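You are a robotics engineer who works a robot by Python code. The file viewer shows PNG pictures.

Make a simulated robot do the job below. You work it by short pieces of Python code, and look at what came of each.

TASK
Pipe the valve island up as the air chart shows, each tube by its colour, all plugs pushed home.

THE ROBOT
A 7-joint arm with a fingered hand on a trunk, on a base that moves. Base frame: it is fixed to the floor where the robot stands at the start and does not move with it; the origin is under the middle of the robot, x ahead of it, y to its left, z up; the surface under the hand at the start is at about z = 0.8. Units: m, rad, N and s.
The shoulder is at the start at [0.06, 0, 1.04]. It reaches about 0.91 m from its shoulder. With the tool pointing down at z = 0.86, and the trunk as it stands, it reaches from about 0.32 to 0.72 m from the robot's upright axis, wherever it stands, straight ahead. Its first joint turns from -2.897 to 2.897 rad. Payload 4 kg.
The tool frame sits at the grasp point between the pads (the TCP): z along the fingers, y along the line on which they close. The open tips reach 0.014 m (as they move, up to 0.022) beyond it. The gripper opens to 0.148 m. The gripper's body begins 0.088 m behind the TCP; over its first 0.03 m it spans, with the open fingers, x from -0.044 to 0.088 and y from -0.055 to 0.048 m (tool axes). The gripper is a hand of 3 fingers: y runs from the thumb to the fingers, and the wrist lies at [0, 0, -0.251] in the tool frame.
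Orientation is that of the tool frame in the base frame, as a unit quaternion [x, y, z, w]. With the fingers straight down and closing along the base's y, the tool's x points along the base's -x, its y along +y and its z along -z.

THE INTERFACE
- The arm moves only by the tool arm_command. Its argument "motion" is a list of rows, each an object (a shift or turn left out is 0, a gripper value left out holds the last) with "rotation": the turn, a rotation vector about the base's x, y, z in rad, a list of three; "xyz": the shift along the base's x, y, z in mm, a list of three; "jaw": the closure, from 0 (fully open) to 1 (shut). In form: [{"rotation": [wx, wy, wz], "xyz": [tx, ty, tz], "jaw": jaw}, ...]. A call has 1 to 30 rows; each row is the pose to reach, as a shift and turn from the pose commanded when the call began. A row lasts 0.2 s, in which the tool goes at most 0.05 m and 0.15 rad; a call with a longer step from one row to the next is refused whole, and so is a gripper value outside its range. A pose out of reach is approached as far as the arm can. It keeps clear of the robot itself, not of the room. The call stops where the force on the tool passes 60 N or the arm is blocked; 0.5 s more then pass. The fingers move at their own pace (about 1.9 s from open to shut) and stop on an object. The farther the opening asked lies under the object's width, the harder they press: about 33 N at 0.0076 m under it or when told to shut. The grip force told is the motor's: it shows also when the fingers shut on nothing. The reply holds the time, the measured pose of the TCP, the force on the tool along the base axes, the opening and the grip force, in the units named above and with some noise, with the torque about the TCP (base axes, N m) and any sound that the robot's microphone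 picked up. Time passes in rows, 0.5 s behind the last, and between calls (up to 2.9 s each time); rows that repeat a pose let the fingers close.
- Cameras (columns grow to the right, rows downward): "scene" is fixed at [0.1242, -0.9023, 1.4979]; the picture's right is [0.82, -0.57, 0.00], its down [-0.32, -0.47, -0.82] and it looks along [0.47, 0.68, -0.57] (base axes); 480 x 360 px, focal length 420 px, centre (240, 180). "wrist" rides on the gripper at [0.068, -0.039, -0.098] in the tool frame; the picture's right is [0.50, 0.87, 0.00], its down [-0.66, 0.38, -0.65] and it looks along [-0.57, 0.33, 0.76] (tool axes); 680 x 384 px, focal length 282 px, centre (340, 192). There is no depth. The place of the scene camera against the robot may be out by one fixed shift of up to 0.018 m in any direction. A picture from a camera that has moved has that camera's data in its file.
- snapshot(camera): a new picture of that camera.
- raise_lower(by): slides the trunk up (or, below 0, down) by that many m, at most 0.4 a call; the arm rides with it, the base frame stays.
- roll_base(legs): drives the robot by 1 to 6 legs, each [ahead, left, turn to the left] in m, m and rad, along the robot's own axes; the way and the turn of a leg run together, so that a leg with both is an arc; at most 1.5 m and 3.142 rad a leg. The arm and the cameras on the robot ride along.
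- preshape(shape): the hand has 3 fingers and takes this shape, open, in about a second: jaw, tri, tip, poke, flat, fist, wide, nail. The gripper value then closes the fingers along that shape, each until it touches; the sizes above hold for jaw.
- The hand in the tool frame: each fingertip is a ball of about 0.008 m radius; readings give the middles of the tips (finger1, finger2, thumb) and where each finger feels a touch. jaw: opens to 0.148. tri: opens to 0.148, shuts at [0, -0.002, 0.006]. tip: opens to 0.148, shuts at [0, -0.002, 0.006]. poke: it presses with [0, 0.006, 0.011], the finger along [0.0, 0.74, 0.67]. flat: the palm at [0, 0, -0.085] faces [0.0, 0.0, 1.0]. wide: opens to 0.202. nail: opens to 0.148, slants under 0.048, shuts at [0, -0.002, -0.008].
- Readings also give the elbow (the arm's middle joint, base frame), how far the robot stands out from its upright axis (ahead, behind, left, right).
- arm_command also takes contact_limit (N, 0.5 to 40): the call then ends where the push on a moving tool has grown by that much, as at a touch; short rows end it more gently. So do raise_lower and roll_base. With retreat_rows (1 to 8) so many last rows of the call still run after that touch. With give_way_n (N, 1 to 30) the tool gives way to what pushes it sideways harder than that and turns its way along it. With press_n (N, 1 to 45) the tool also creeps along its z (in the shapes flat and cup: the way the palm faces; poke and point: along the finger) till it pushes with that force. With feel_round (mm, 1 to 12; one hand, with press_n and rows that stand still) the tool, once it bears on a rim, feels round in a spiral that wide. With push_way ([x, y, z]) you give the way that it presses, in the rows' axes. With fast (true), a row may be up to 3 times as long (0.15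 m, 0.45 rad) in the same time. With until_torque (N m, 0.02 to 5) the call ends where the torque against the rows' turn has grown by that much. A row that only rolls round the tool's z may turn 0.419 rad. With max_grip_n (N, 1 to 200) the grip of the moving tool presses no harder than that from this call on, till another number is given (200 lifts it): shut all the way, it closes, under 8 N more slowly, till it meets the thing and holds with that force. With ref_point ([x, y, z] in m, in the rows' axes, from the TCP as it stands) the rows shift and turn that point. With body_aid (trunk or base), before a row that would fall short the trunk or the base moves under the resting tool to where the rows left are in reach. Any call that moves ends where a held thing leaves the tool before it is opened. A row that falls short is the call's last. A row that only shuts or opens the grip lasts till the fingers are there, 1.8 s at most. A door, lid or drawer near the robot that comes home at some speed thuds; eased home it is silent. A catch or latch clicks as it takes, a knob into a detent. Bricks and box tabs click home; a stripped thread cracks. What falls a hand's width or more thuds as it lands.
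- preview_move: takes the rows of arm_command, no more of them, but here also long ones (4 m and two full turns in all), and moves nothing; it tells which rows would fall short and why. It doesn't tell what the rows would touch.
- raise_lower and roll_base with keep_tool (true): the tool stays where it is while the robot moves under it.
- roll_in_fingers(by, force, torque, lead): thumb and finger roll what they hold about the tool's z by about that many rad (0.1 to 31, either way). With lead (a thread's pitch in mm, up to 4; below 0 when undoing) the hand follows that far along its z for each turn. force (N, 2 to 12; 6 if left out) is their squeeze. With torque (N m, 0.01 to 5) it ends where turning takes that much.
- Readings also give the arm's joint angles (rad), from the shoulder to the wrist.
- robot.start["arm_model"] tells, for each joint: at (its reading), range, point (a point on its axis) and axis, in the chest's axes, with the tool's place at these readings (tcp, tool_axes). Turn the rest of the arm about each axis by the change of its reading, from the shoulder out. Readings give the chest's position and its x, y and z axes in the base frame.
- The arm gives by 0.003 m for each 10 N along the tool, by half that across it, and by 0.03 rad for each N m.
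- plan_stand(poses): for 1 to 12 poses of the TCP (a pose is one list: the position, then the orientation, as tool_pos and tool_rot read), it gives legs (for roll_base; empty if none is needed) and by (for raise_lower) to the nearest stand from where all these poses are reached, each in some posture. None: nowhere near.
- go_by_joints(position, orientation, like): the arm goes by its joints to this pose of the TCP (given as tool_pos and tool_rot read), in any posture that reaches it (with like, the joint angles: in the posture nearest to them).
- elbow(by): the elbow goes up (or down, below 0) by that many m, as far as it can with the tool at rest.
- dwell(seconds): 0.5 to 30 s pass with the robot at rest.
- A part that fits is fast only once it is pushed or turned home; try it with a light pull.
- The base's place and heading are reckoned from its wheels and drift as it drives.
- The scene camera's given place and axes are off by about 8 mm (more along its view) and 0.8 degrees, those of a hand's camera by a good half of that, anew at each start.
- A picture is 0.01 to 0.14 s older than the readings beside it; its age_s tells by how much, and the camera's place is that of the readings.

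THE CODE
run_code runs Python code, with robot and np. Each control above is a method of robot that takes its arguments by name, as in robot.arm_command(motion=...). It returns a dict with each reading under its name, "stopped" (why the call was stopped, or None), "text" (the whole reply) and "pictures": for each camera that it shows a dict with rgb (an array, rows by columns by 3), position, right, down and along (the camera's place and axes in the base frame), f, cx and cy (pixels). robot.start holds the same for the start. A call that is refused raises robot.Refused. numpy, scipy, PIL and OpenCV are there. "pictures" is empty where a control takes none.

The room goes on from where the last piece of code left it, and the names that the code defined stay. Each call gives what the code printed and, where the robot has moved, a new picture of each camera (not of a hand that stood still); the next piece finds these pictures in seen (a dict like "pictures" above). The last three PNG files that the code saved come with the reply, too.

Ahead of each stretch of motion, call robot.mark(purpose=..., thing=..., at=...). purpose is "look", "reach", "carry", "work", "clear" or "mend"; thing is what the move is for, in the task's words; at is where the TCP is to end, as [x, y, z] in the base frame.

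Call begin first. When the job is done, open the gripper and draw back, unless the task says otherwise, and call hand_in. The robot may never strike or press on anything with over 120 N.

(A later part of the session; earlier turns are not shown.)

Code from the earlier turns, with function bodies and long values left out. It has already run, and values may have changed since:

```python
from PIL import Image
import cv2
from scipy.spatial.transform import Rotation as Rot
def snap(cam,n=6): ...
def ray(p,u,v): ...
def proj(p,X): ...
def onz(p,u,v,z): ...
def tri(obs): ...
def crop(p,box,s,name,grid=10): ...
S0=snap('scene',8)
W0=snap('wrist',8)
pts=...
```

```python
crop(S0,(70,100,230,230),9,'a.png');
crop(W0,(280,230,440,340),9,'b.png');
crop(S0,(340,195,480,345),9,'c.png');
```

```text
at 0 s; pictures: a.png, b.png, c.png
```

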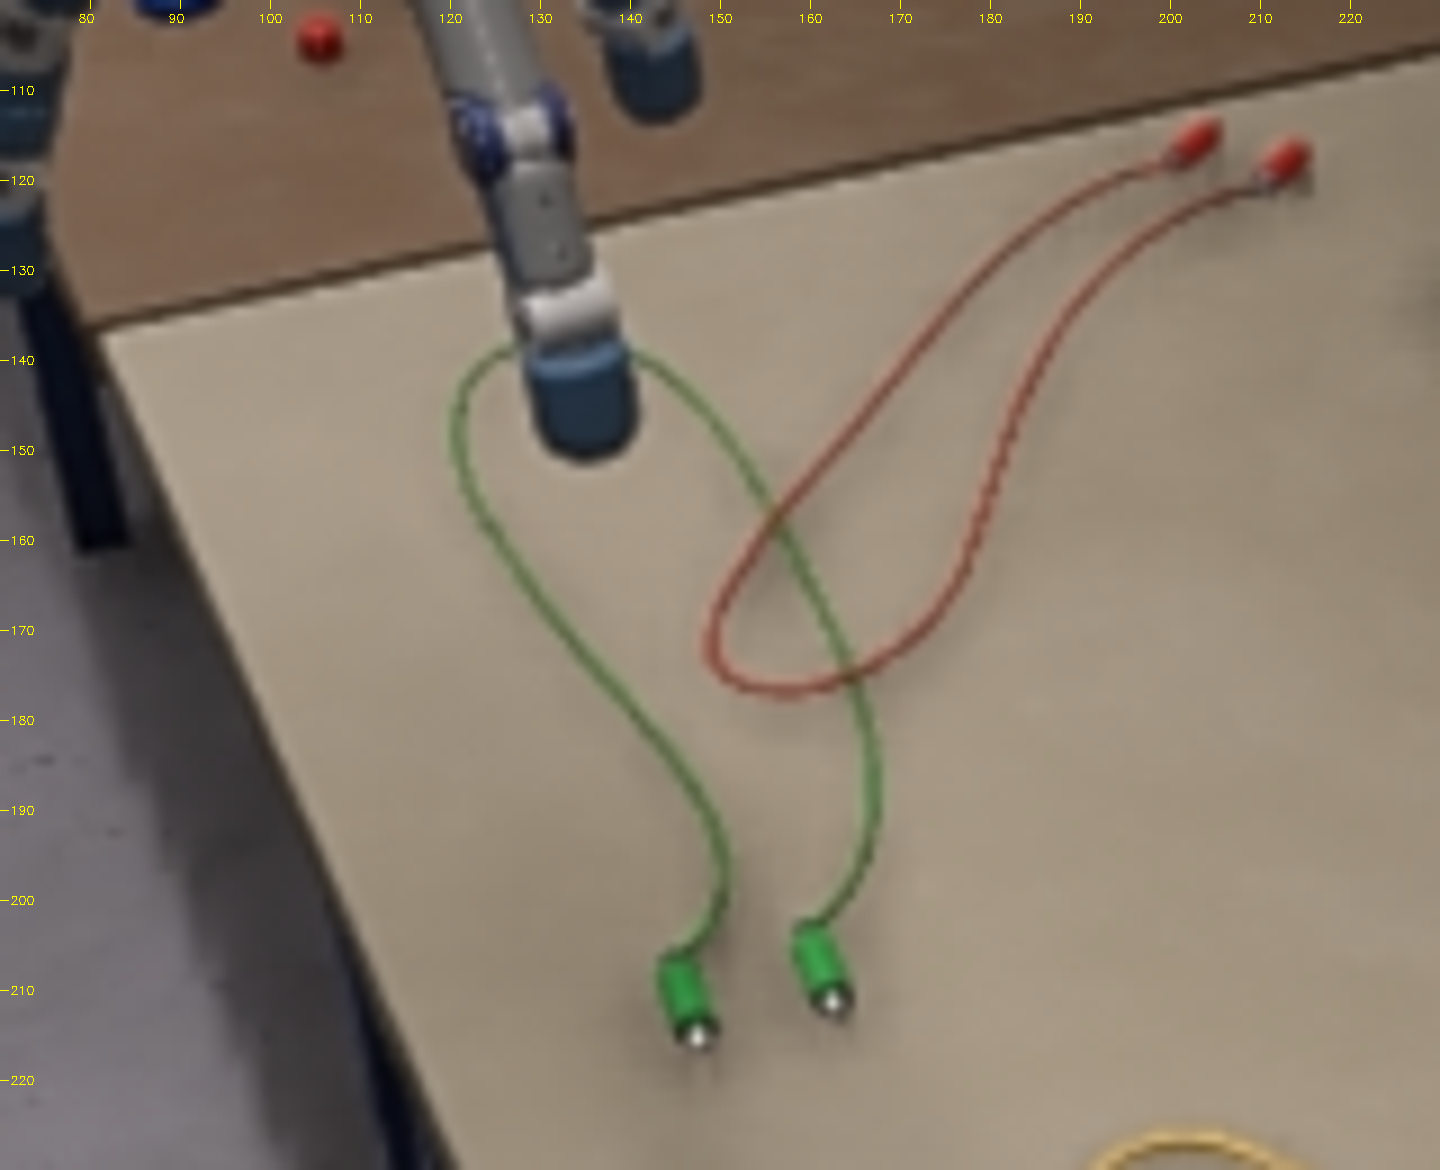

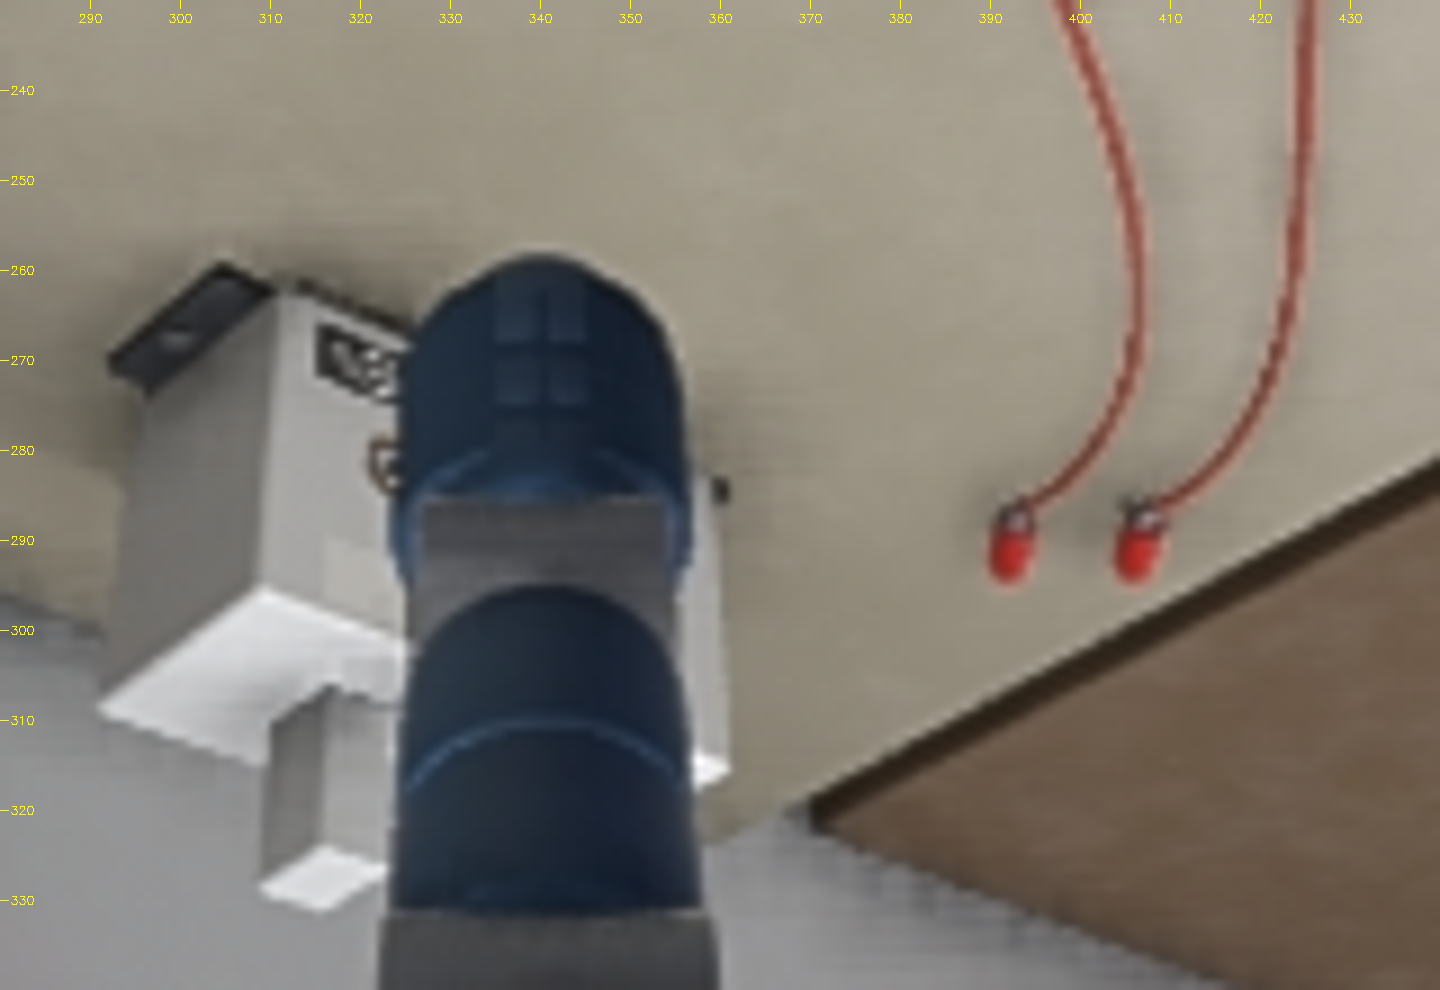

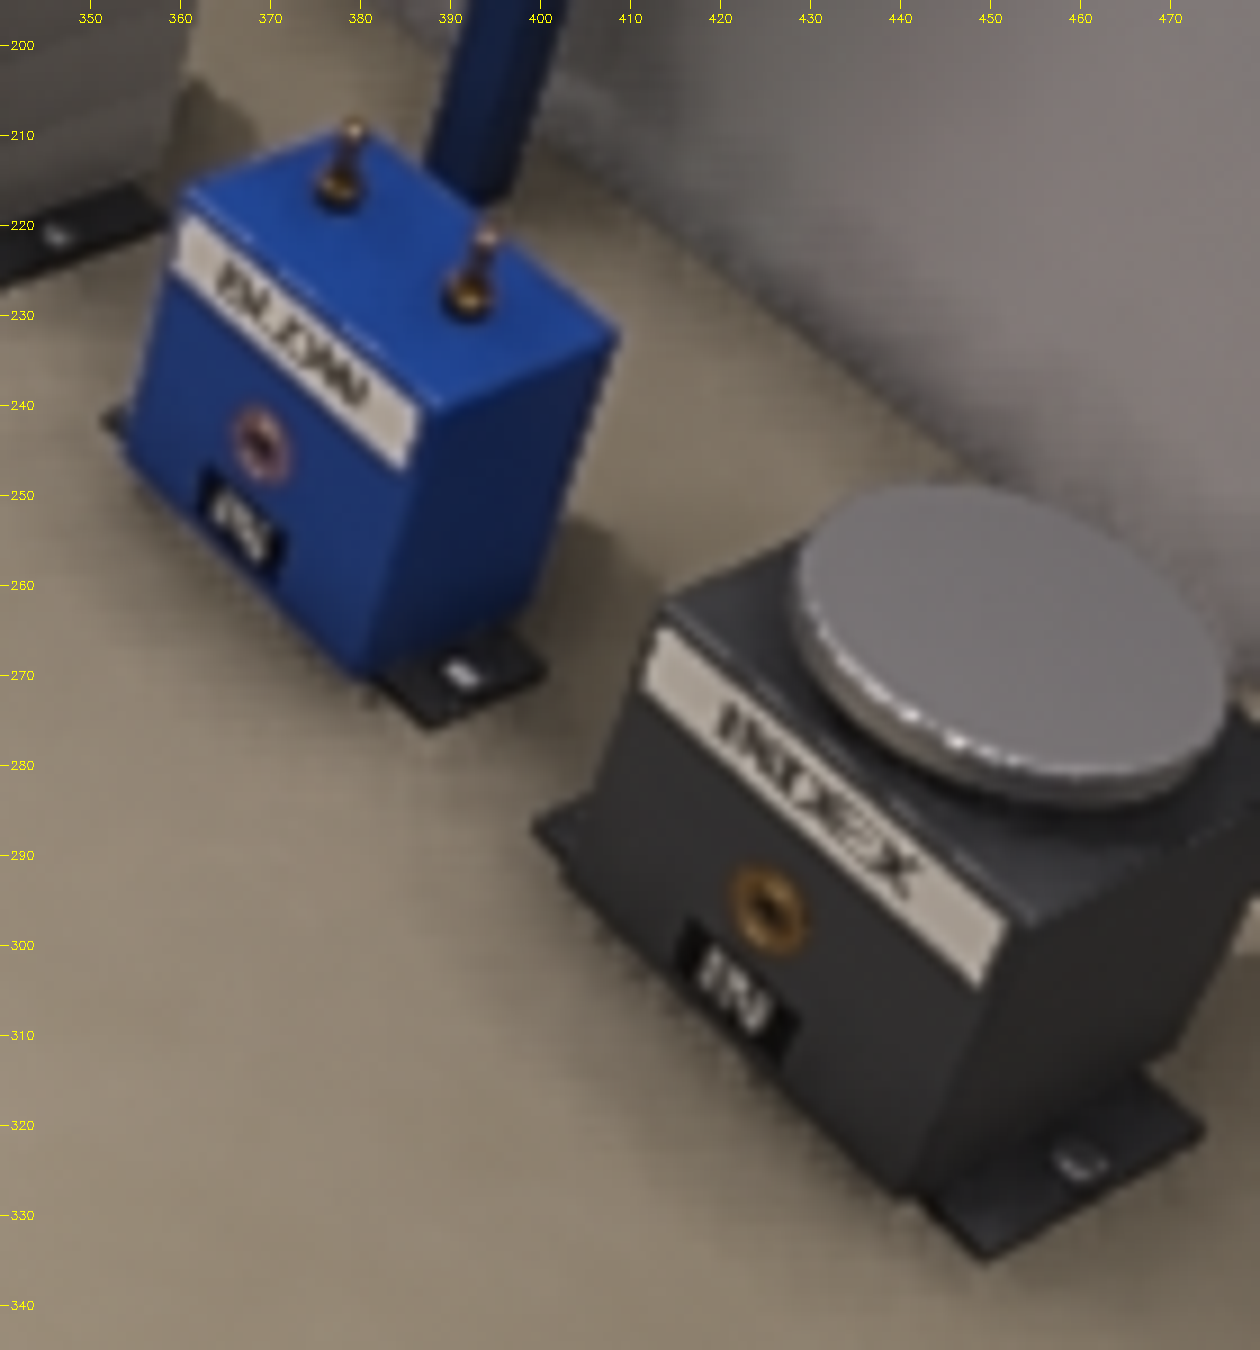

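```python
from scipy.optimize import least_squares
def Rq(q): return Rot.from_quat(q).as_matrix()
def camR(p): 
    M=np.stack([p['right'],p['down'],p['along']],1); U,_,V=np.linalg.svd(M); return U@V
def fix(p,c):
    R=camR(p); q=dict(p); q['position']=p['position']+R@c[:3]; R2=R@Rot.from_rotvec(c[3:6]).as_matrix()
    q['right'],q['down'],q['along']=R2.T; return q
views={'S0':(S0,'s'),'W0':(W0,'w')}
OB=[] # view,name,u,v,sigma
def add(v,box,s,d,sig=0.4):
    for k,(x,y) in d.items(): OB.append((v,k,box[0]+x/s,box[1]+y/s,sig))
add('S0',(270,130),9,{'v1':(109,310),'v2':(180,374),'v3':(253,441),'v4':(330,512),'v5':(411,587),'v6':(498,665),'l1':(209,68),'l2':(283,130),'l3':(361,191),'l4':(443,257),'l5':(532,327),'l6':(622,401),'vtl':(78,135),'vtr':(596,578),'vlab1':(188,298),'blow':(890,1028)})
add('W0',(130,180),9,{'v1':(1073,641),'v2':(916,577),'v3':(752,510),'v4':(577,438),'v5':(393,362),'v6':(199,282),'l1':(932,997),'l2':(758,939),'l3':(574,875),'vtl':(1137,861),'vlab1':(884,667)})
add('S0',(220,85),14,{'ctr':(497,562),'ctl':(168,275),'ctb':(798,487),'cscrew':(637,903),'cfoot':(552,966),'cR':(399,680),'cL':(237,528)})
add('W0',(280,230),9,{'ctr':(264,588),'ctl':(731,769),'ctb':(97,709),'cscrew':(178,338),'cfoot':(224,260),'redA':(1137,548),'redB':(1010,549)},0.5)
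add('S0',(70,100),9,{'redA':(1195,143),'redB':(1286,163),'greenA':(686,996),'greenB':(822,963),'x1':(778,520),'x2':(851,677)},0.5)
add('S0',(140,220),9,{'blueA':(232,256),'blueB':(373,192),'yelA':(1043,757),'yelB':(1174,676)},0.5)
add('W0',(60,0),5,{'blueA':(1198,258),'blueB':(1139,389),'yelB':(179,165),'greenA':(1598,574),'greenB':(1511,654)},0.5)
add('W0',(0,0),2.5,{'x1':(1066,538),'x2':(988,471)},0.7)
add('S0',(340,195),9,{'index':(769,909)})
GROUPS={'plug':['redA','redB','greenA','greenB','blueA','blueB','yelA','yelB'],'port':['v1','v2','v3','v4','v5','v6','blow','index','cR','cL'],'led':['l1','l2','l3','l4','l5','l6'],'vt':['vtl','vtr'],'ct':['ctr','ctl','ctb']}
# fingertips seen by the scene camera
T0=np.array(robot.start['tool_pos']);R0=Rq(robot.start['tool_rot'])
KN=[('S0',T0+R0@np.array([0.071,0.041,0.006]),40+235/8,1022/8,1.0),('S0',T0+R0@np.array([-0.071,0.041,0.006]),40+822/8,872/8,1.0),('S0',T0+R0@np.array([0,-0.082,0.006]),40+758/8,1165/8,1.0)]
def BA(extra=None,verbose=True,x0=None):
    names=sorted({o[1] for o in OB}); ix={n:i for i,n in enumerate(names)}; G=list(GROUPS)
    X0=[]
    for n in names:
        ob=[(views[o[0]][0],o[2],o[3]) for o in OB if o[1]==n]
        X0.append(tri(ob)[0] if len(ob)>1 else onz(*ob[0],0.86))
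    x=np.r_[np.zeros(12),[np.mean([X0[ix[n]][2] for n in GROUPS[g] if n in ix]) for g in G],np.ravel(X0)]
    def un(x): return x[:6],x[6:12],dict(zip(G,x[12:12+len(G)])),dict(zip(names,x[12+len(G):].reshape(-1,3)))
    def f(x):
        cs,cw,Z,X=un(x); V={k:fix(p,cs if t=='s' else cw) for k,(p,t) in views.items()}
        r=[(proj(V[v],X[n])-[u,w])/s for v,n,u,w,s in OB]
        r+=[(proj(V[v],Y)-[u,w])/s for v,Y,u,w,s in KN]
        r+=[cs[:3]/[.009,.009,.013],cs[3:]/.012,cw[:3]/.004,cw[3:]/.007]
        for g in G: r.append([(X[n][2]-Z[g])/.0005 for n in GROUPS[g] if n in ix])
        if extra: r.append(extra(X,Z,cs,cw))
        return np.concatenate(r)
    s=least_squares(f,x,x_scale=1e-3,loss='soft_l1',f_scale=2)
    cs,cw,Z,X=un(s.x)
    if verbose:
        C=np.linalg.pinv(s.jac.T@s.jac); sd=np.sqrt(np.diag(C))
        print('cost',s.cost,'cs',cs,'cw',cw,'sd',sd[:12+len(G)],Z,sep='\n')
        r=f(s.x)[:2*len(OB)].reshape(-1,2)
        print('big',[(o[0],o[1],np.round(e*o[4],1)) for o,e in zip(OB,r) if np.abs(e).max()>2])
    return cs,cw,Z,X
def ex(X,Z,cs,cw):
    r=[(X['x1'][2]-Z['plug']+.003)/.002,(X['x2'][2]-Z['plug']+.003)/.002,(X['cfoot'][2]-Z['plug']+.005)/.002]
    for a in 'vl':
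        for i in range(2,6): r+=list((X[f'{a}{i-1}']+X[f'{a}{i+1}']-2*X[f'{a}{i}'])/.0003)
    return r
cs,cw,Z,X=BA(ex)
for k,v in X.items(): print(k,v)
```

```text
cost
8.431972832595804
cs
[-0.0054 -0.0011  0.0046 -0.0105  0.0179 -0.0075]
cw
[-0.0027 -0.0001  0.0026 -0.0001  0.0055 -0.0001]
sd
[0.0051 0.0036 0.0092 0.0044 0.0058 0.0049 0.0032 0.0026 0.0033 0.0048 0.0056 0.0051 0.0065 0.0061 0.0052 0.0057 0.0057]
{'plug': np.float64(0.8085075063861781), 'port': np.float64(0.8498238065875532), 'led': np.float64(0.9290053682233115), 'vt': np.float64(0.8964592376202365), 'ct': np.float64(0.89770313531047)}
big []
blow [ 0.7504 -0.5174  0.8498]
blueA [ 0.3928 -0.238   0.8085]
blueB [ 0.4335 -0.2379  0.8085]
cL [0.8349 0.1111 0.8498]
cR [0.8235 0.0312 0.8498]
cfoot [ 0.826  -0.0242  0.802 ]
cscrew [ 0.8504 -0.0248  0.8115]
ctb [ 0.8964 -0.0167  0.8978]
ctl [0.8408 0.1482 0.8978]
ctr [ 0.8198 -0.0061  0.8976]
greenA [ 0.4135 -0.0893  0.8085]
greenB [ 0.4513 -0.0976  0.8085]
index [ 0.7297 -0.6752  0.8498]
l1 [ 0.8266 -0.1675  0.929 ]
l2 [ 0.8213 -0.2068  0.929 ]
l3 [ 0.8159 -0.2461  0.929 ]
l4 [ 0.8106 -0.2854  0.929 ]
l5 [ 0.8053 -0.3247  0.929 ]
l6 [ 0.8   -0.364  0.929]
redA [0.8082 0.2844 0.8085]
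redB [0.8289 0.2503 0.8085]
v1 [ 0.7976 -0.1644  0.8498]
v2 [ 0.7925 -0.2037  0.8498]
v3 [ 0.7874 -0.2429  0.8498]
v4 [ 0.7822 -0.2821  0.8498]
v5 [ 0.7771 -0.3214  0.8498]
v6 [ 0.7719 -0.3606  0.8498]
vlab1 [ 0.7926 -0.2035  0.8761]
vtl [ 0.8047 -0.1352  0.8965]
vtr [ 0.7727 -0.3875  0.8965]
x1 [0.5499 0.13   0.8054]
x2 [0.5249 0.028  0.8063]
yelA [ 0.4692 -0.4797  0.8085]
yelB [ 0.507  -0.479   0.8086]
at 0 s; pictures: none, as the robot has not moved
```

```python
Sc=fix(S0,cs);Wc=fix(W0,cw)
print('edge',onz(Sc,81,137,.8),onz(Sc,175,360,.8),onz(Wc,333,0,.8),onz(Wc,540,190,.8))
print('cap',tri([(Sc,59,215),(Wc,530,42)]))
print('leg',onz(Sc,135,299,0),onz(Sc,124,277,0),onz(Sc,81,161,0), onz(Sc,107,207,.75),onz(Sc,107,207,.7))
crop(S0,(0,130,200,360),6,'a.png',20);crop(W0,(330,0,680,200),5,'b.png',20)
for k,(a,b) in {'blueA':((287*1.0,44.5),(313.5,59.3)),'blueB':((274.5,70.5),(301.5,84.5)),'greenA':((389,122.5),(370.5,105.7)),'greenB':((371,138.5),(352.8,122.8)),'yelB':((115,42.5),(77.7,24.8))}.items():
    A=onz(Wc,*a,.8075);B=onz(Wc,*b,.8075);d=B-A;print(k,A,B,np.linalg.norm(d),np.degrees(np.arctan2(d[1],d[0])))
for k,(a,b) in {'yelA':((249.3,297.8),(263,312)),'yelB':((263.7,289),(278,302))}.items():
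    A=onz(Sc,*a,.8075);B=onz(Sc,*b,.8075);d=B-A;print(k,A,B,np.linalg.norm(d),np.degrees(np.arctan2(d[1],d[0])))
for k,(a,b) in {'redA':((406.8,286.5),(405.8,294.5)),'redB':((393,286.5),(391.8,294.5))}.items():
    A=onz(Wc,*a,.8075);B=onz(Wc,*b,.8075);d=B-A;print(k,A,B,np.linalg.norm(d),np.degrees(np.arctan2(d[1],d[0])))
def tubelen(p,pts,z=.802):
    Q=np.array([onz(p,u,v,z) for u,v in pts]);return np.linalg.norm(np.diff(Q,axis=0),axis=1).sum(),Q
print(tubelen(Sc,np.array([(508,768),(503,810),(520,870),(570,945),(630,1005),(690,1030),(730,1020),(743,985),(725,930),(680,880),(620,830),(570,785),(555,745)])/3))
print(tubelen(Sc,np.array([(750,890),(745,850),(715,820),(650,780),(590,740),(571,705),(590,683),(620,682),(670,710),(730,775),(775,830),(794,866)])/3))
print(tubelen(Wc,np.array([(966,310),(972,355),(1020,410),(1120,460),(1200,510),(1229,560),(1195,591),(1140,580),(1060,535),(985,468),(935,405),(923,348)])/2.5))
print(tubelen(Wc,np.array([(1020,714),(1052,685),(1062,620),(1066,540),(1060,475),(1030,455),(995,470),(978,510),(990,560),(1012,630),(1012,685),(985,714)])/2.5))
```

```text
edge [0.4027 0.3902 0.8   ] [ 0.2816 -0.4897  0.8   ] [ 0.3194 -0.2268  0.8   ] [0.3868 0.283  0.8   ]
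cap (array([0.2268, 0.0291, 0.8002]), [array([-0.6, -0.1]), array([-1.3,  0.6])])
leg [0.4574 0.3312 0.    ] [0.4671 0.4765 0.    ] [0.6234 1.5583 0.    ] [0.3552 0.0551 0.75  ] [0.3709 0.1188 0.7   ]
blueA [ 0.3936 -0.2564  0.8075] [ 0.3924 -0.2169  0.8075] 0.03945265525723923 91.71475487225597
blueB [ 0.4339 -0.2584  0.8075] [ 0.4326 -0.2165  0.8075] 0.04188610364219385 91.79059952446457
greenA [ 0.417  -0.068   0.8075] [ 0.4085 -0.1099  0.8075] 0.04281240123381912 -101.46533782329702
greenB [ 0.4561 -0.0765  0.8075] [ 0.447  -0.1184  0.8075] 0.042814813142288376 -102.27868668812923
yelB [ 0.5077 -0.4572  0.8075] [ 0.5085 -0.5001  0.8075] 0.042870634551125254 -88.84760760717973
yelA [ 0.468  -0.459   0.8075] [ 0.4698 -0.5021  0.8075] 0.04312589666848864 -87.6764705756782
yelB [ 0.5061 -0.4577  0.8075] [ 0.5095 -0.5002  0.8075] 0.04259785121663847 -85.41398589346039
redA [0.7911 0.2718 0.8075] [0.826  0.2964 0.8075] 0.04276257065869914 35.22209876301123
redB [0.8102 0.2387 0.8075] [0.8461 0.2617 0.8075] 0.04262393569224897 32.63122148296625
(np.float64(0.5883807843882283), array([[ 0.3908, -0.2584,  0.802 ],
       [ 0.3683, -0.2939,  0.802 ],
       [ 0.3525, -0.3499,  0.802 ],
       [ 0.3503, -0.4232,  0.802 ],
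       [ 0.3589, -0.4833,  0.802 ],
       [ 0.38  , -0.5191,  0.802 ],
       [ 0.4042, -0.5274,  0.802 ],
       [ 0.4256, -0.5118,  0.802 ],
       [ 0.4405, -0.4711,  0.802 ],
       [ 0.439 , -0.4198,  0.802 ],
       [ 0.4285, -0.3582,  0.802 ],
       [ 0.4207, -0.2999,  0.802 ],
       [ 0.432 , -0.2569,  0.802 ]]))
(np.float64(0.5282680901739044), array([[ 0.4737, -0.454 ,  0.802 ],
       [ 0.4916, -0.4238,  0.802 ],
       [ 0.4901, -0.389 ,  0.802 ],
       [ 0.4726, -0.3292,  0.802 ],
       [ 0.457 , -0.2674,  0.802 ],
       [ 0.4646, -0.2247,  0.802 ],
       [ 0.4904, -0.2106,  0.802 ],
       [ 0.5113, -0.2234,  0.802 ],
       [ 0.5268, -0.2742,  0.802 ],
       [ 0.5251, -0.3589,  0.802 ],
       [ 0.5203, -0.4211,  0.802 ],
       [ 0.5114, -0.4547,  0.802 ]]))
(np.float64(0.7971604502779951), array([[ 0.4233, -0.0677,  0.802 ],
       [ 0.4487, -0.0439,  0.802 ],
       [ 0.4684,  0.0143,  0.802 ],
       [ 0.4664,  0.1119,  0.802 ],
       [ 0.4726,  0.2075,  0.802 ],
       [ 0.5022,  0.2772,  0.802 ],
       [ 0.5468,  0.2839,  0.802 ],
       [ 0.5611,  0.2287,  0.802 ],
       [ 0.5532,  0.127 ,  0.802 ],
       [ 0.5256,  0.026 ,  0.802 ],
       [ 0.496 , -0.0421,  0.802 ],
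       [ 0.4611, -0.0762,  0.802 ]]))
(np.float64(0.7929512522651109), array([[0.7925, 0.2785, 0.802 ],
       [0.7306, 0.2714, 0.802 ],
       [0.6409, 0.2064, 0.802 ],
       [0.5552, 0.1355, 0.802 ],
       [0.5016, 0.0818, 0.802 ],
       [0.4977, 0.0481, 0.802 ],
       [0.5233, 0.0341, 0.802 ],
       [0.5648, 0.0487, 0.802 ],
       [0.6081, 0.0945, 0.802 ],
       [0.6773, 0.1746, 0.802 ],
       [0.752 , 0.2346, 0.802 ],
       [0.8121, 0.2446, 0.802 ]]))
at 0 s; pictures: a.png, b.png
```

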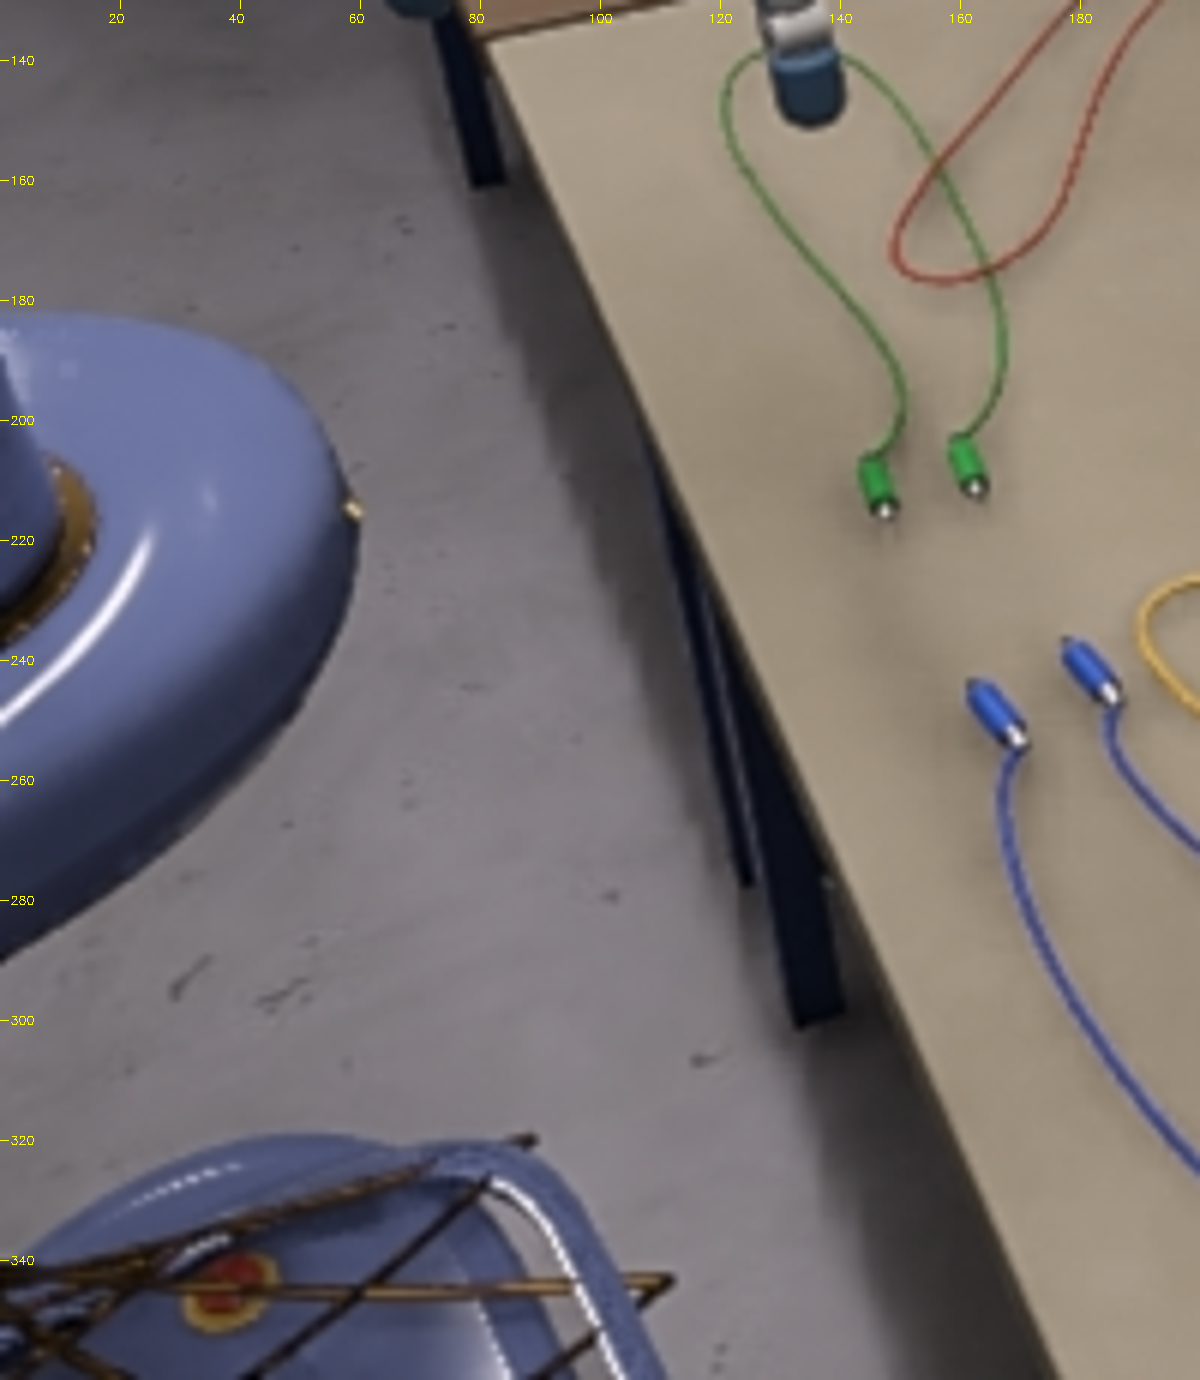

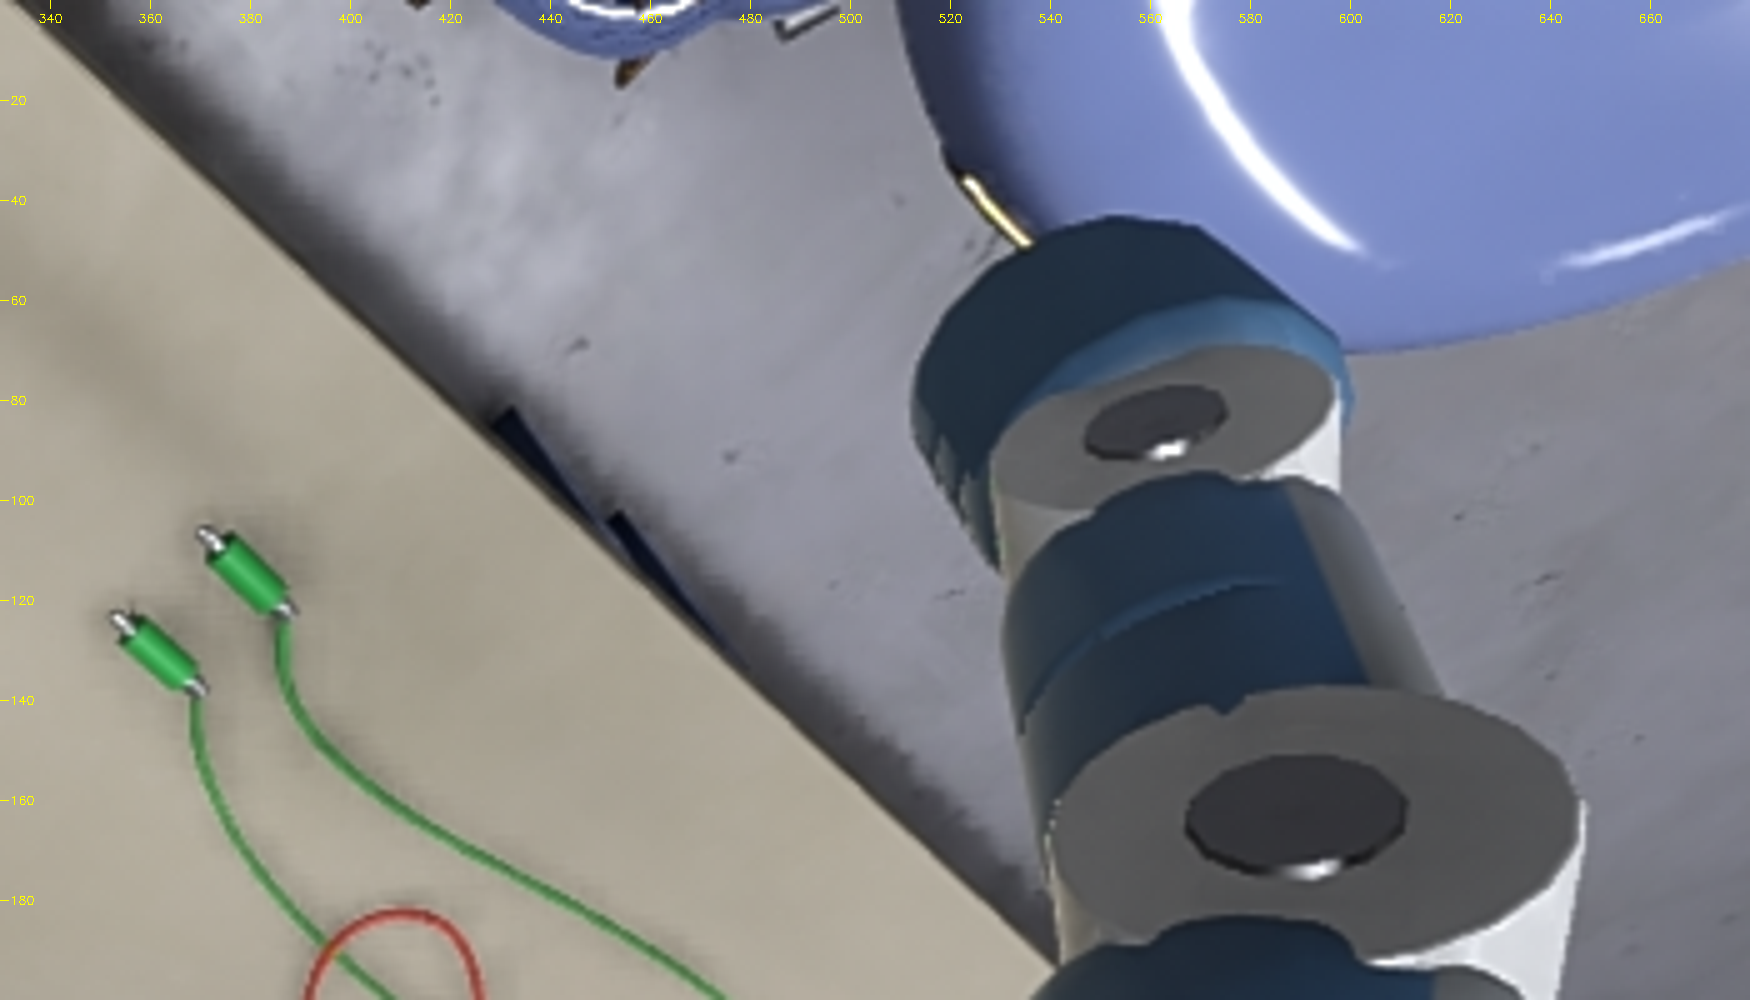

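```python
PSI=np.radians(-7.7);U=np.array([np.cos(PSI),np.sin(PSI),0]);Wd=np.array([-np.sin(PSI),np.cos(PSI),0])
uw=lambda p:np.array([p@U,p@Wd,p[2]])
print('leg',uw(onz(Sc,132.5,301,0)),uw(onz(Sc,141,299,0)))
for a in [(112,343),(89,320)]: print('basket',tri([(Sc,*a),(Wc,454,17)]))
for p,px in [(Sc,(60,222)),(Sc,(52,243)),(Sc,(30,271)),(Sc,(45,192)),(Wc,(509,0)),(Wc,(518,28)),(Wc,(600,70))]:
    print(px,[ (z,np.round(onz(p,*px,z)[:2],3),round(np.linalg.norm(onz(p,*px,z)[:2]),3)) for z in (.76,.8,.84)])
for px in [(90,325),(110,358)]: print(px,[uw(onz(Sc,*px,z)) for z in (.1,.2,.3)])
def toolR(yaw,tilt,az=np.radians(60),roll=0):
    # plug points along base yaw; az = azimuth of the plug's nose in the tool frame; tilt leans the hand back
    f=np.array([np.cos(yaw),np.sin(yaw),0]);z=np.array([0,0,1.]);l=np.cross(z,f)
    tz=-z*np.cos(tilt)+f*np.sin(tilt);tf=f*np.cos(tilt)+z*np.sin(tilt);ts=np.cross(tz,tf)
    tx=np.cos(az)*tf-np.sin(az)*ts;ty=np.cross(tz,tx)
    return Rot.from_rotvec(f*roll).as_matrix()@np.stack([tx,ty,tz],1)
def pose(p,R): return list(map(float,p))+list(map(float,Rot.from_matrix(R).as_quat()))
t=np.radians(12)
L=[pose(X[k]-0.02*U,toolR(PSI,t)) for k in ('v1','v3','cR','cL')]+[pose(X['redA']+[0,0,.007],toolR(np.radians(34),t)),pose(X['redB']+[0,0,.007],toolR(np.radians(34),t)),pose(X['blueB']+[0,0,.007],toolR(np.radians(91),t))]
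print(robot.plan_stand(poses=L))
print(toolR(np.radians(91),t), Rot.from_matrix(toolR(np.radians(91),t)@R0.T).as_rotvec())
```

```text
leg [0.3962 0.3839 0.    ] [0.4322 0.3777 0.    ]
basket (array([ 0.2611,  0.2076, -0.0053]), [array([-10.3,   0.5]), array([-10.4,   6.4])])
basket (array([0.2345, 0.1265, 0.2567]), [array([ 0.4, -0.1]), array([ 0.4, -0.3])])
(60, 222) [(0.76, array([0.228, 0.051]), np.float64(0.234)), (0.8, array([ 0.222, -0.   ]), np.float64(0.222)), (0.84, array([ 0.217, -0.052]), np.float64(0.223))]
(52, 243) [(0.76, array([ 0.189, -0.017]), np.float64(0.19)), (0.8, array([ 0.185, -0.065]), np.float64(0.196)), (0.84, array([ 0.182, -0.113]), np.float64(0.214))]
(30, 271) [(0.76, array([ 0.122, -0.082]), np.float64(0.147)), (0.8, array([ 0.122, -0.127]), np.float64(0.176)), (0.84, array([ 0.122, -0.171]), np.float64(0.21))]
(45, 192) [(0.76, array([0.231, 0.207]), np.float64(0.31)), (0.8, array([0.225, 0.147]), np.float64(0.269)), (0.84, array([0.219, 0.087]), np.float64(0.236))]
(509, 0) [(0.76, array([ 0.202, -0.016]), np.float64(0.202)), (0.8, array([ 0.208, -0.035]), np.float64(0.211)), (0.84, array([ 0.214, -0.055]), np.float64(0.221))]
(518, 28) [(0.76, array([0.218, 0.024]), np.float64(0.219)), (0.8, array([0.223, 0.001]), np.float64(0.223)), (0.84, array([ 0.227, -0.022]), np.float64(0.228))]
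(600, 70) [(0.76, array([0.191, 0.188]), np.float64(0.268)), (0.8, array([0.198, 0.151]), np.float64(0.249)), (0.84, array([0.205, 0.114]), np.float64(0.234))]
(90, 325) [array([0.2096, 0.2624, 0.1   ]), array([0.2119, 0.1812, 0.2   ]), array([0.2142, 0.1   , 0.3   ])]
(110, 358) [array([0.2449, 0.0909, 0.1   ]), array([0.2446, 0.022 , 0.2   ]), array([ 0.2444, -0.0469,  0.3   ])]
{'stopped': None, 'text': 'legs: [[0.225, 0.075, 0.0]]\nby: 0.1', 'legs': [[0.225, 0.075, 0.0]], 'by': 0.1, 'pictures': {}}
[[-0.8744  0.4851 -0.0036]
 [ 0.4739  0.8557  0.2079]
 [ 0.104   0.1801 -0.9781]] [ 0.202   0.0571 -0.5042]
at 0 s; pictures: scene, wrist
```

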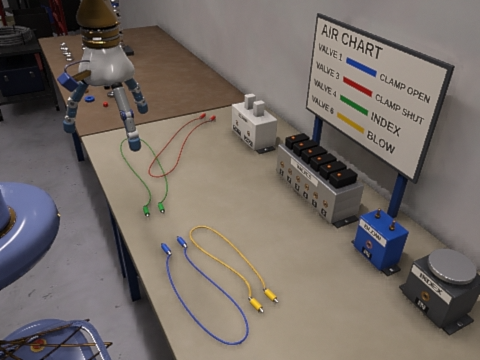

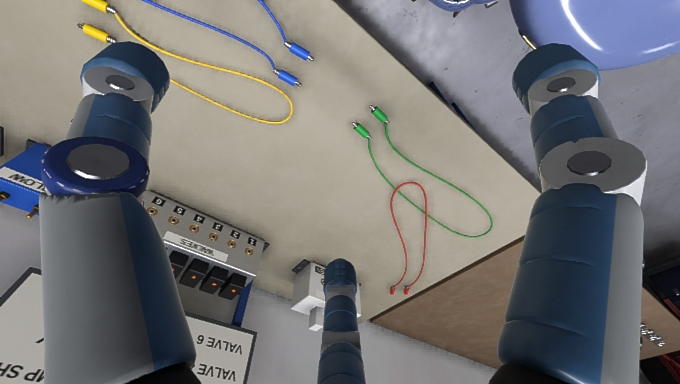

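```python
def prev(p,R,p0=T0,Rc=R0):
    r=robot.preview_move(motion=[{'xyz':list((np.array(p)-p0)*1000),'rotation':list(Rot.from_matrix(R@Rc.T).as_rotvec())}])
    return r['text']
for tl in (12,20):
  for x,y in [(.70,0),(.74,0),(.77,0),(.70,-.15),(.70,-.23),(.70,-.30),(.70,.15),(.70,.23)]:
    print(tl,x,y,prev([x,y,.857],toolR(0,np.radians(tl))))
print(prev([.69,.27,.815],toolR(np.radians(42),t)))
print(prev([.66,.30,.815],toolR(np.radians(42),t)))
```

```text
12 0.7 0 every row is in reach
fingertips at the last pose, as now bent (base frame): [[0.772, 0.041, 0.867], [0.702, -0.082, 0.852], [0.633, 0.041, 0.838]]
12 0.74 0 every row is in reach
fingertips at the last pose, as now bent (base frame): [[0.812, 0.041, 0.867], [0.742, -0.082, 0.852], [0.673, 0.041, 0.838]]
12 0.77 0 every row is in reach
fingertips at the last pose, as now bent (base frame): [[0.842, 0.041, 0.867], [0.772, -0.082, 0.852], [0.703, 0.041, 0.838]]
12 0.7 -0.15 every row is in reach
fingertips at the last pose, as now bent (base frame): [[0.772, -0.109, 0.867], [0.702, -0.232, 0.852], [0.633, -0.109, 0.838]]
12 0.7 -0.23 every row is in reach
fingertips at the last pose, as now bent (base frame): [[0.772, -0.189, 0.867], [0.702, -0.312, 0.852], [0.633, -0.189, 0.838]]
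12 0.7 -0.3 every row is in reach
fingertips at the last pose, as now bent (base frame): [[0.772, -0.259, 0.867], [0.702, -0.382, 0.852], [0.633, -0.259, 0.838]]
12 0.7 0.15 every row is in reach
fingertips at the last pose, as now bent (base frame): [[0.772, 0.191, 0.867], [0.702, 0.068, 0.852], [0.633, 0.191, 0.838]]
12 0.7 0.23 every row is in reach
fingertips at the last pose, as now bent (base frame): [[0.772, 0.271, 0.867], [0.702, 0.148, 0.852], [0.633, 0.271, 0.838]]
20 0.7 0 every row is in reach
fingertips at the last pose, as now bent (base frame): [[0.77, 0.041, 0.877], [0.703, -0.082, 0.853], [0.636, 0.041, 0.829]]
20 0.74 0 every row is in reach
fingertips at the last pose, as now bent (base frame): [[0.81, 0.041, 0.877], [0.743, -0.082, 0.853], [0.676, 0.041, 0.829]]
20 0.77 0 every row is in reach
fingertips at the last pose, as now bent (base frame): [[0.84, 0.041, 0.877], [0.773, -0.082, 0.853], [0.706, 0.041, 0.829]]
20 0.7 -0.15 every row is in reach
fingertips at the last pose, as now bent (base frame): [[0.77, -0.109, 0.877], [0.703, -0.232, 0.853], [0.636, -0.109, 0.829]]
20 0.7 -0.23 every row is in reach
fingertips at the last pose, as now bent (base frame): [[0.77, -0.189, 0.877], [0.703, -0.312, 0.853], [0.636, -0.189, 0.829]]
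20 0.7 -0.3 every row is in reach
fingertips at the last pose, as now bent (base frame): [[0.77, -0.259, 0.877], [0.703, -0.382, 0.853], [0.636, -0.259, 0.829]]
20 0.7 0.15 every row is in reach
fingertips at the last pose, as now bent (base frame): [[0.77, 0.191, 0.877], [0.703, 0.068, 0.853], [0.636, 0.191, 0.829]]
20 0.7 0.23 every row is in reach
fingertips at the last pose, as now bent (base frame): [[0.77, 0.271, 0.877], [0.703, 0.148, 0.853], [0.636, 0.271, 0.829]]
every row is in reach
fingertips at the last pose, as now bent (base frame): [[0.716, 0.348, 0.825], [0.747, 0.21, 0.81], [0.613, 0.255, 0.796]]
every row is in reach
fingertips at the last pose, as now bent (base frame): [[0.686, 0.378, 0.825], [0.717, 0.24, 0.81], [0.583, 0.285, 0.796]]
at 0 s; pictures: scene, wrist
```

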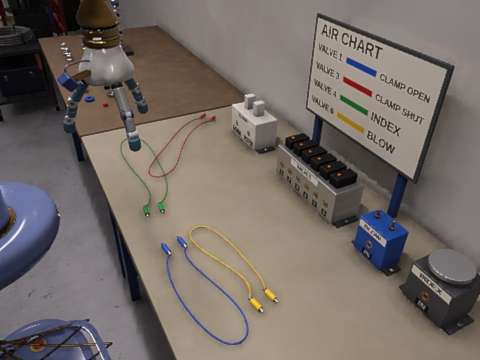

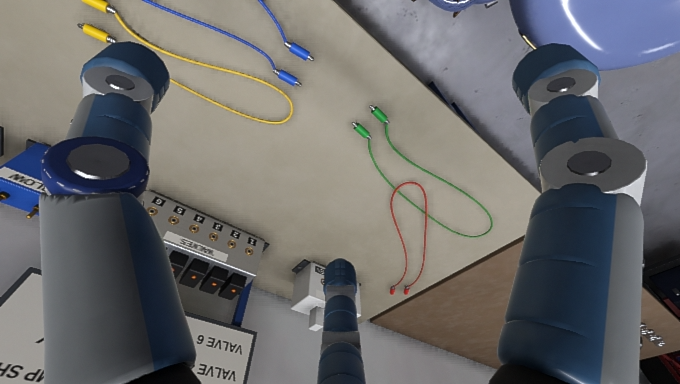

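```python
robot.mark(purpose='reach',thing='blue tube, first plug',at=[0.41,-0.17,1.13])
r=robot.roll_base(legs=[[0.098,0.081,float(PSI)]])
print(r['text'])
```

```text
time: 1.6
tool_pos: [0.4124, -0.1716, 1.1306]
tool_rot: [0.066, 0.998, -0.001, 0.0]
ft_force: [0.7, -0.1, 0.2]
ft_torque: [-0.02, 0.03, -0.01]
width: 0.1476
gripper_force: 0.0
shape: jaw
fingertips: [[0.0715, 0.0407, 0.0062], [-0.0709, 0.0415, 0.0057], [-0.0003, -0.0816, 0.0061]]
joint angles: [-0.845, -0.229, -1.265, 1.716, -0.22, 1.497, -1.967]
elbow: [0.1357, -0.0026, 1.3661]
trunk travel left (down, up): [-0.475, 0.115]
robot x, y, heading: [0.1025, 0.0784, -0.137]
stands out: [0.422, 0.353, 0.318, 0.311]
chest position: [0.1023, 0.0772, 1.0404]
chest axes: [[0.9913, -0.1319, -0.0001], [0.1319, 0.9913, -0.0002], [0.0001, 0.0002, 1.0]]
at 2 s; pictures: scene, wrist
```

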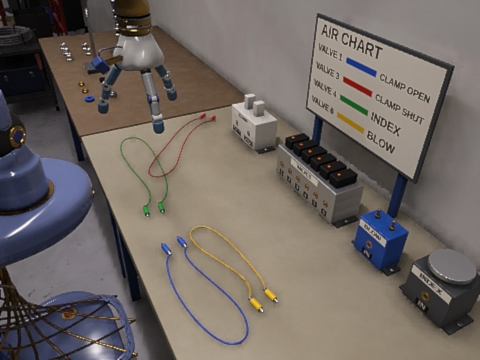

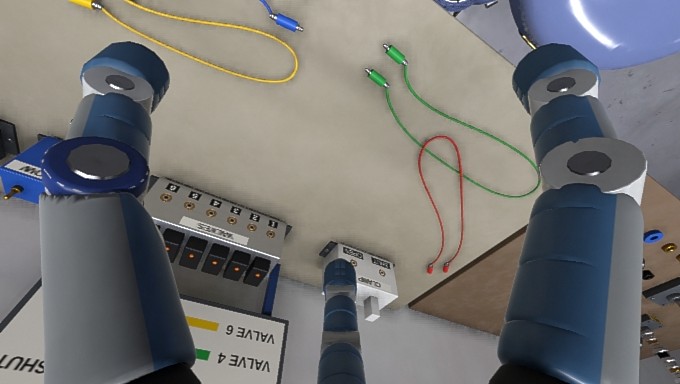

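```python
W1=snap('wrist',8);S1=snap('scene',8);last=r
print({k:W1[k] for k in ('position','right','down','along')})
a=crop(W1,(310,230,460,330),10,'a.png')
crop(W1,(140,165,300,295),9,'b.png')
crop(W1,(250,0,470,170),7,'c.png')
```

```text
{'position': array([ 0.3375, -0.2011,  1.2289]), 'right': array([-0.3806,  0.9248, -0.0013]), 'down': array([0.7002, 0.289 , 0.6527]), 'along': array([ 0.6041,  0.2475, -0.7575])}
at 2 s; pictures: a.png, b.png, c.png
```

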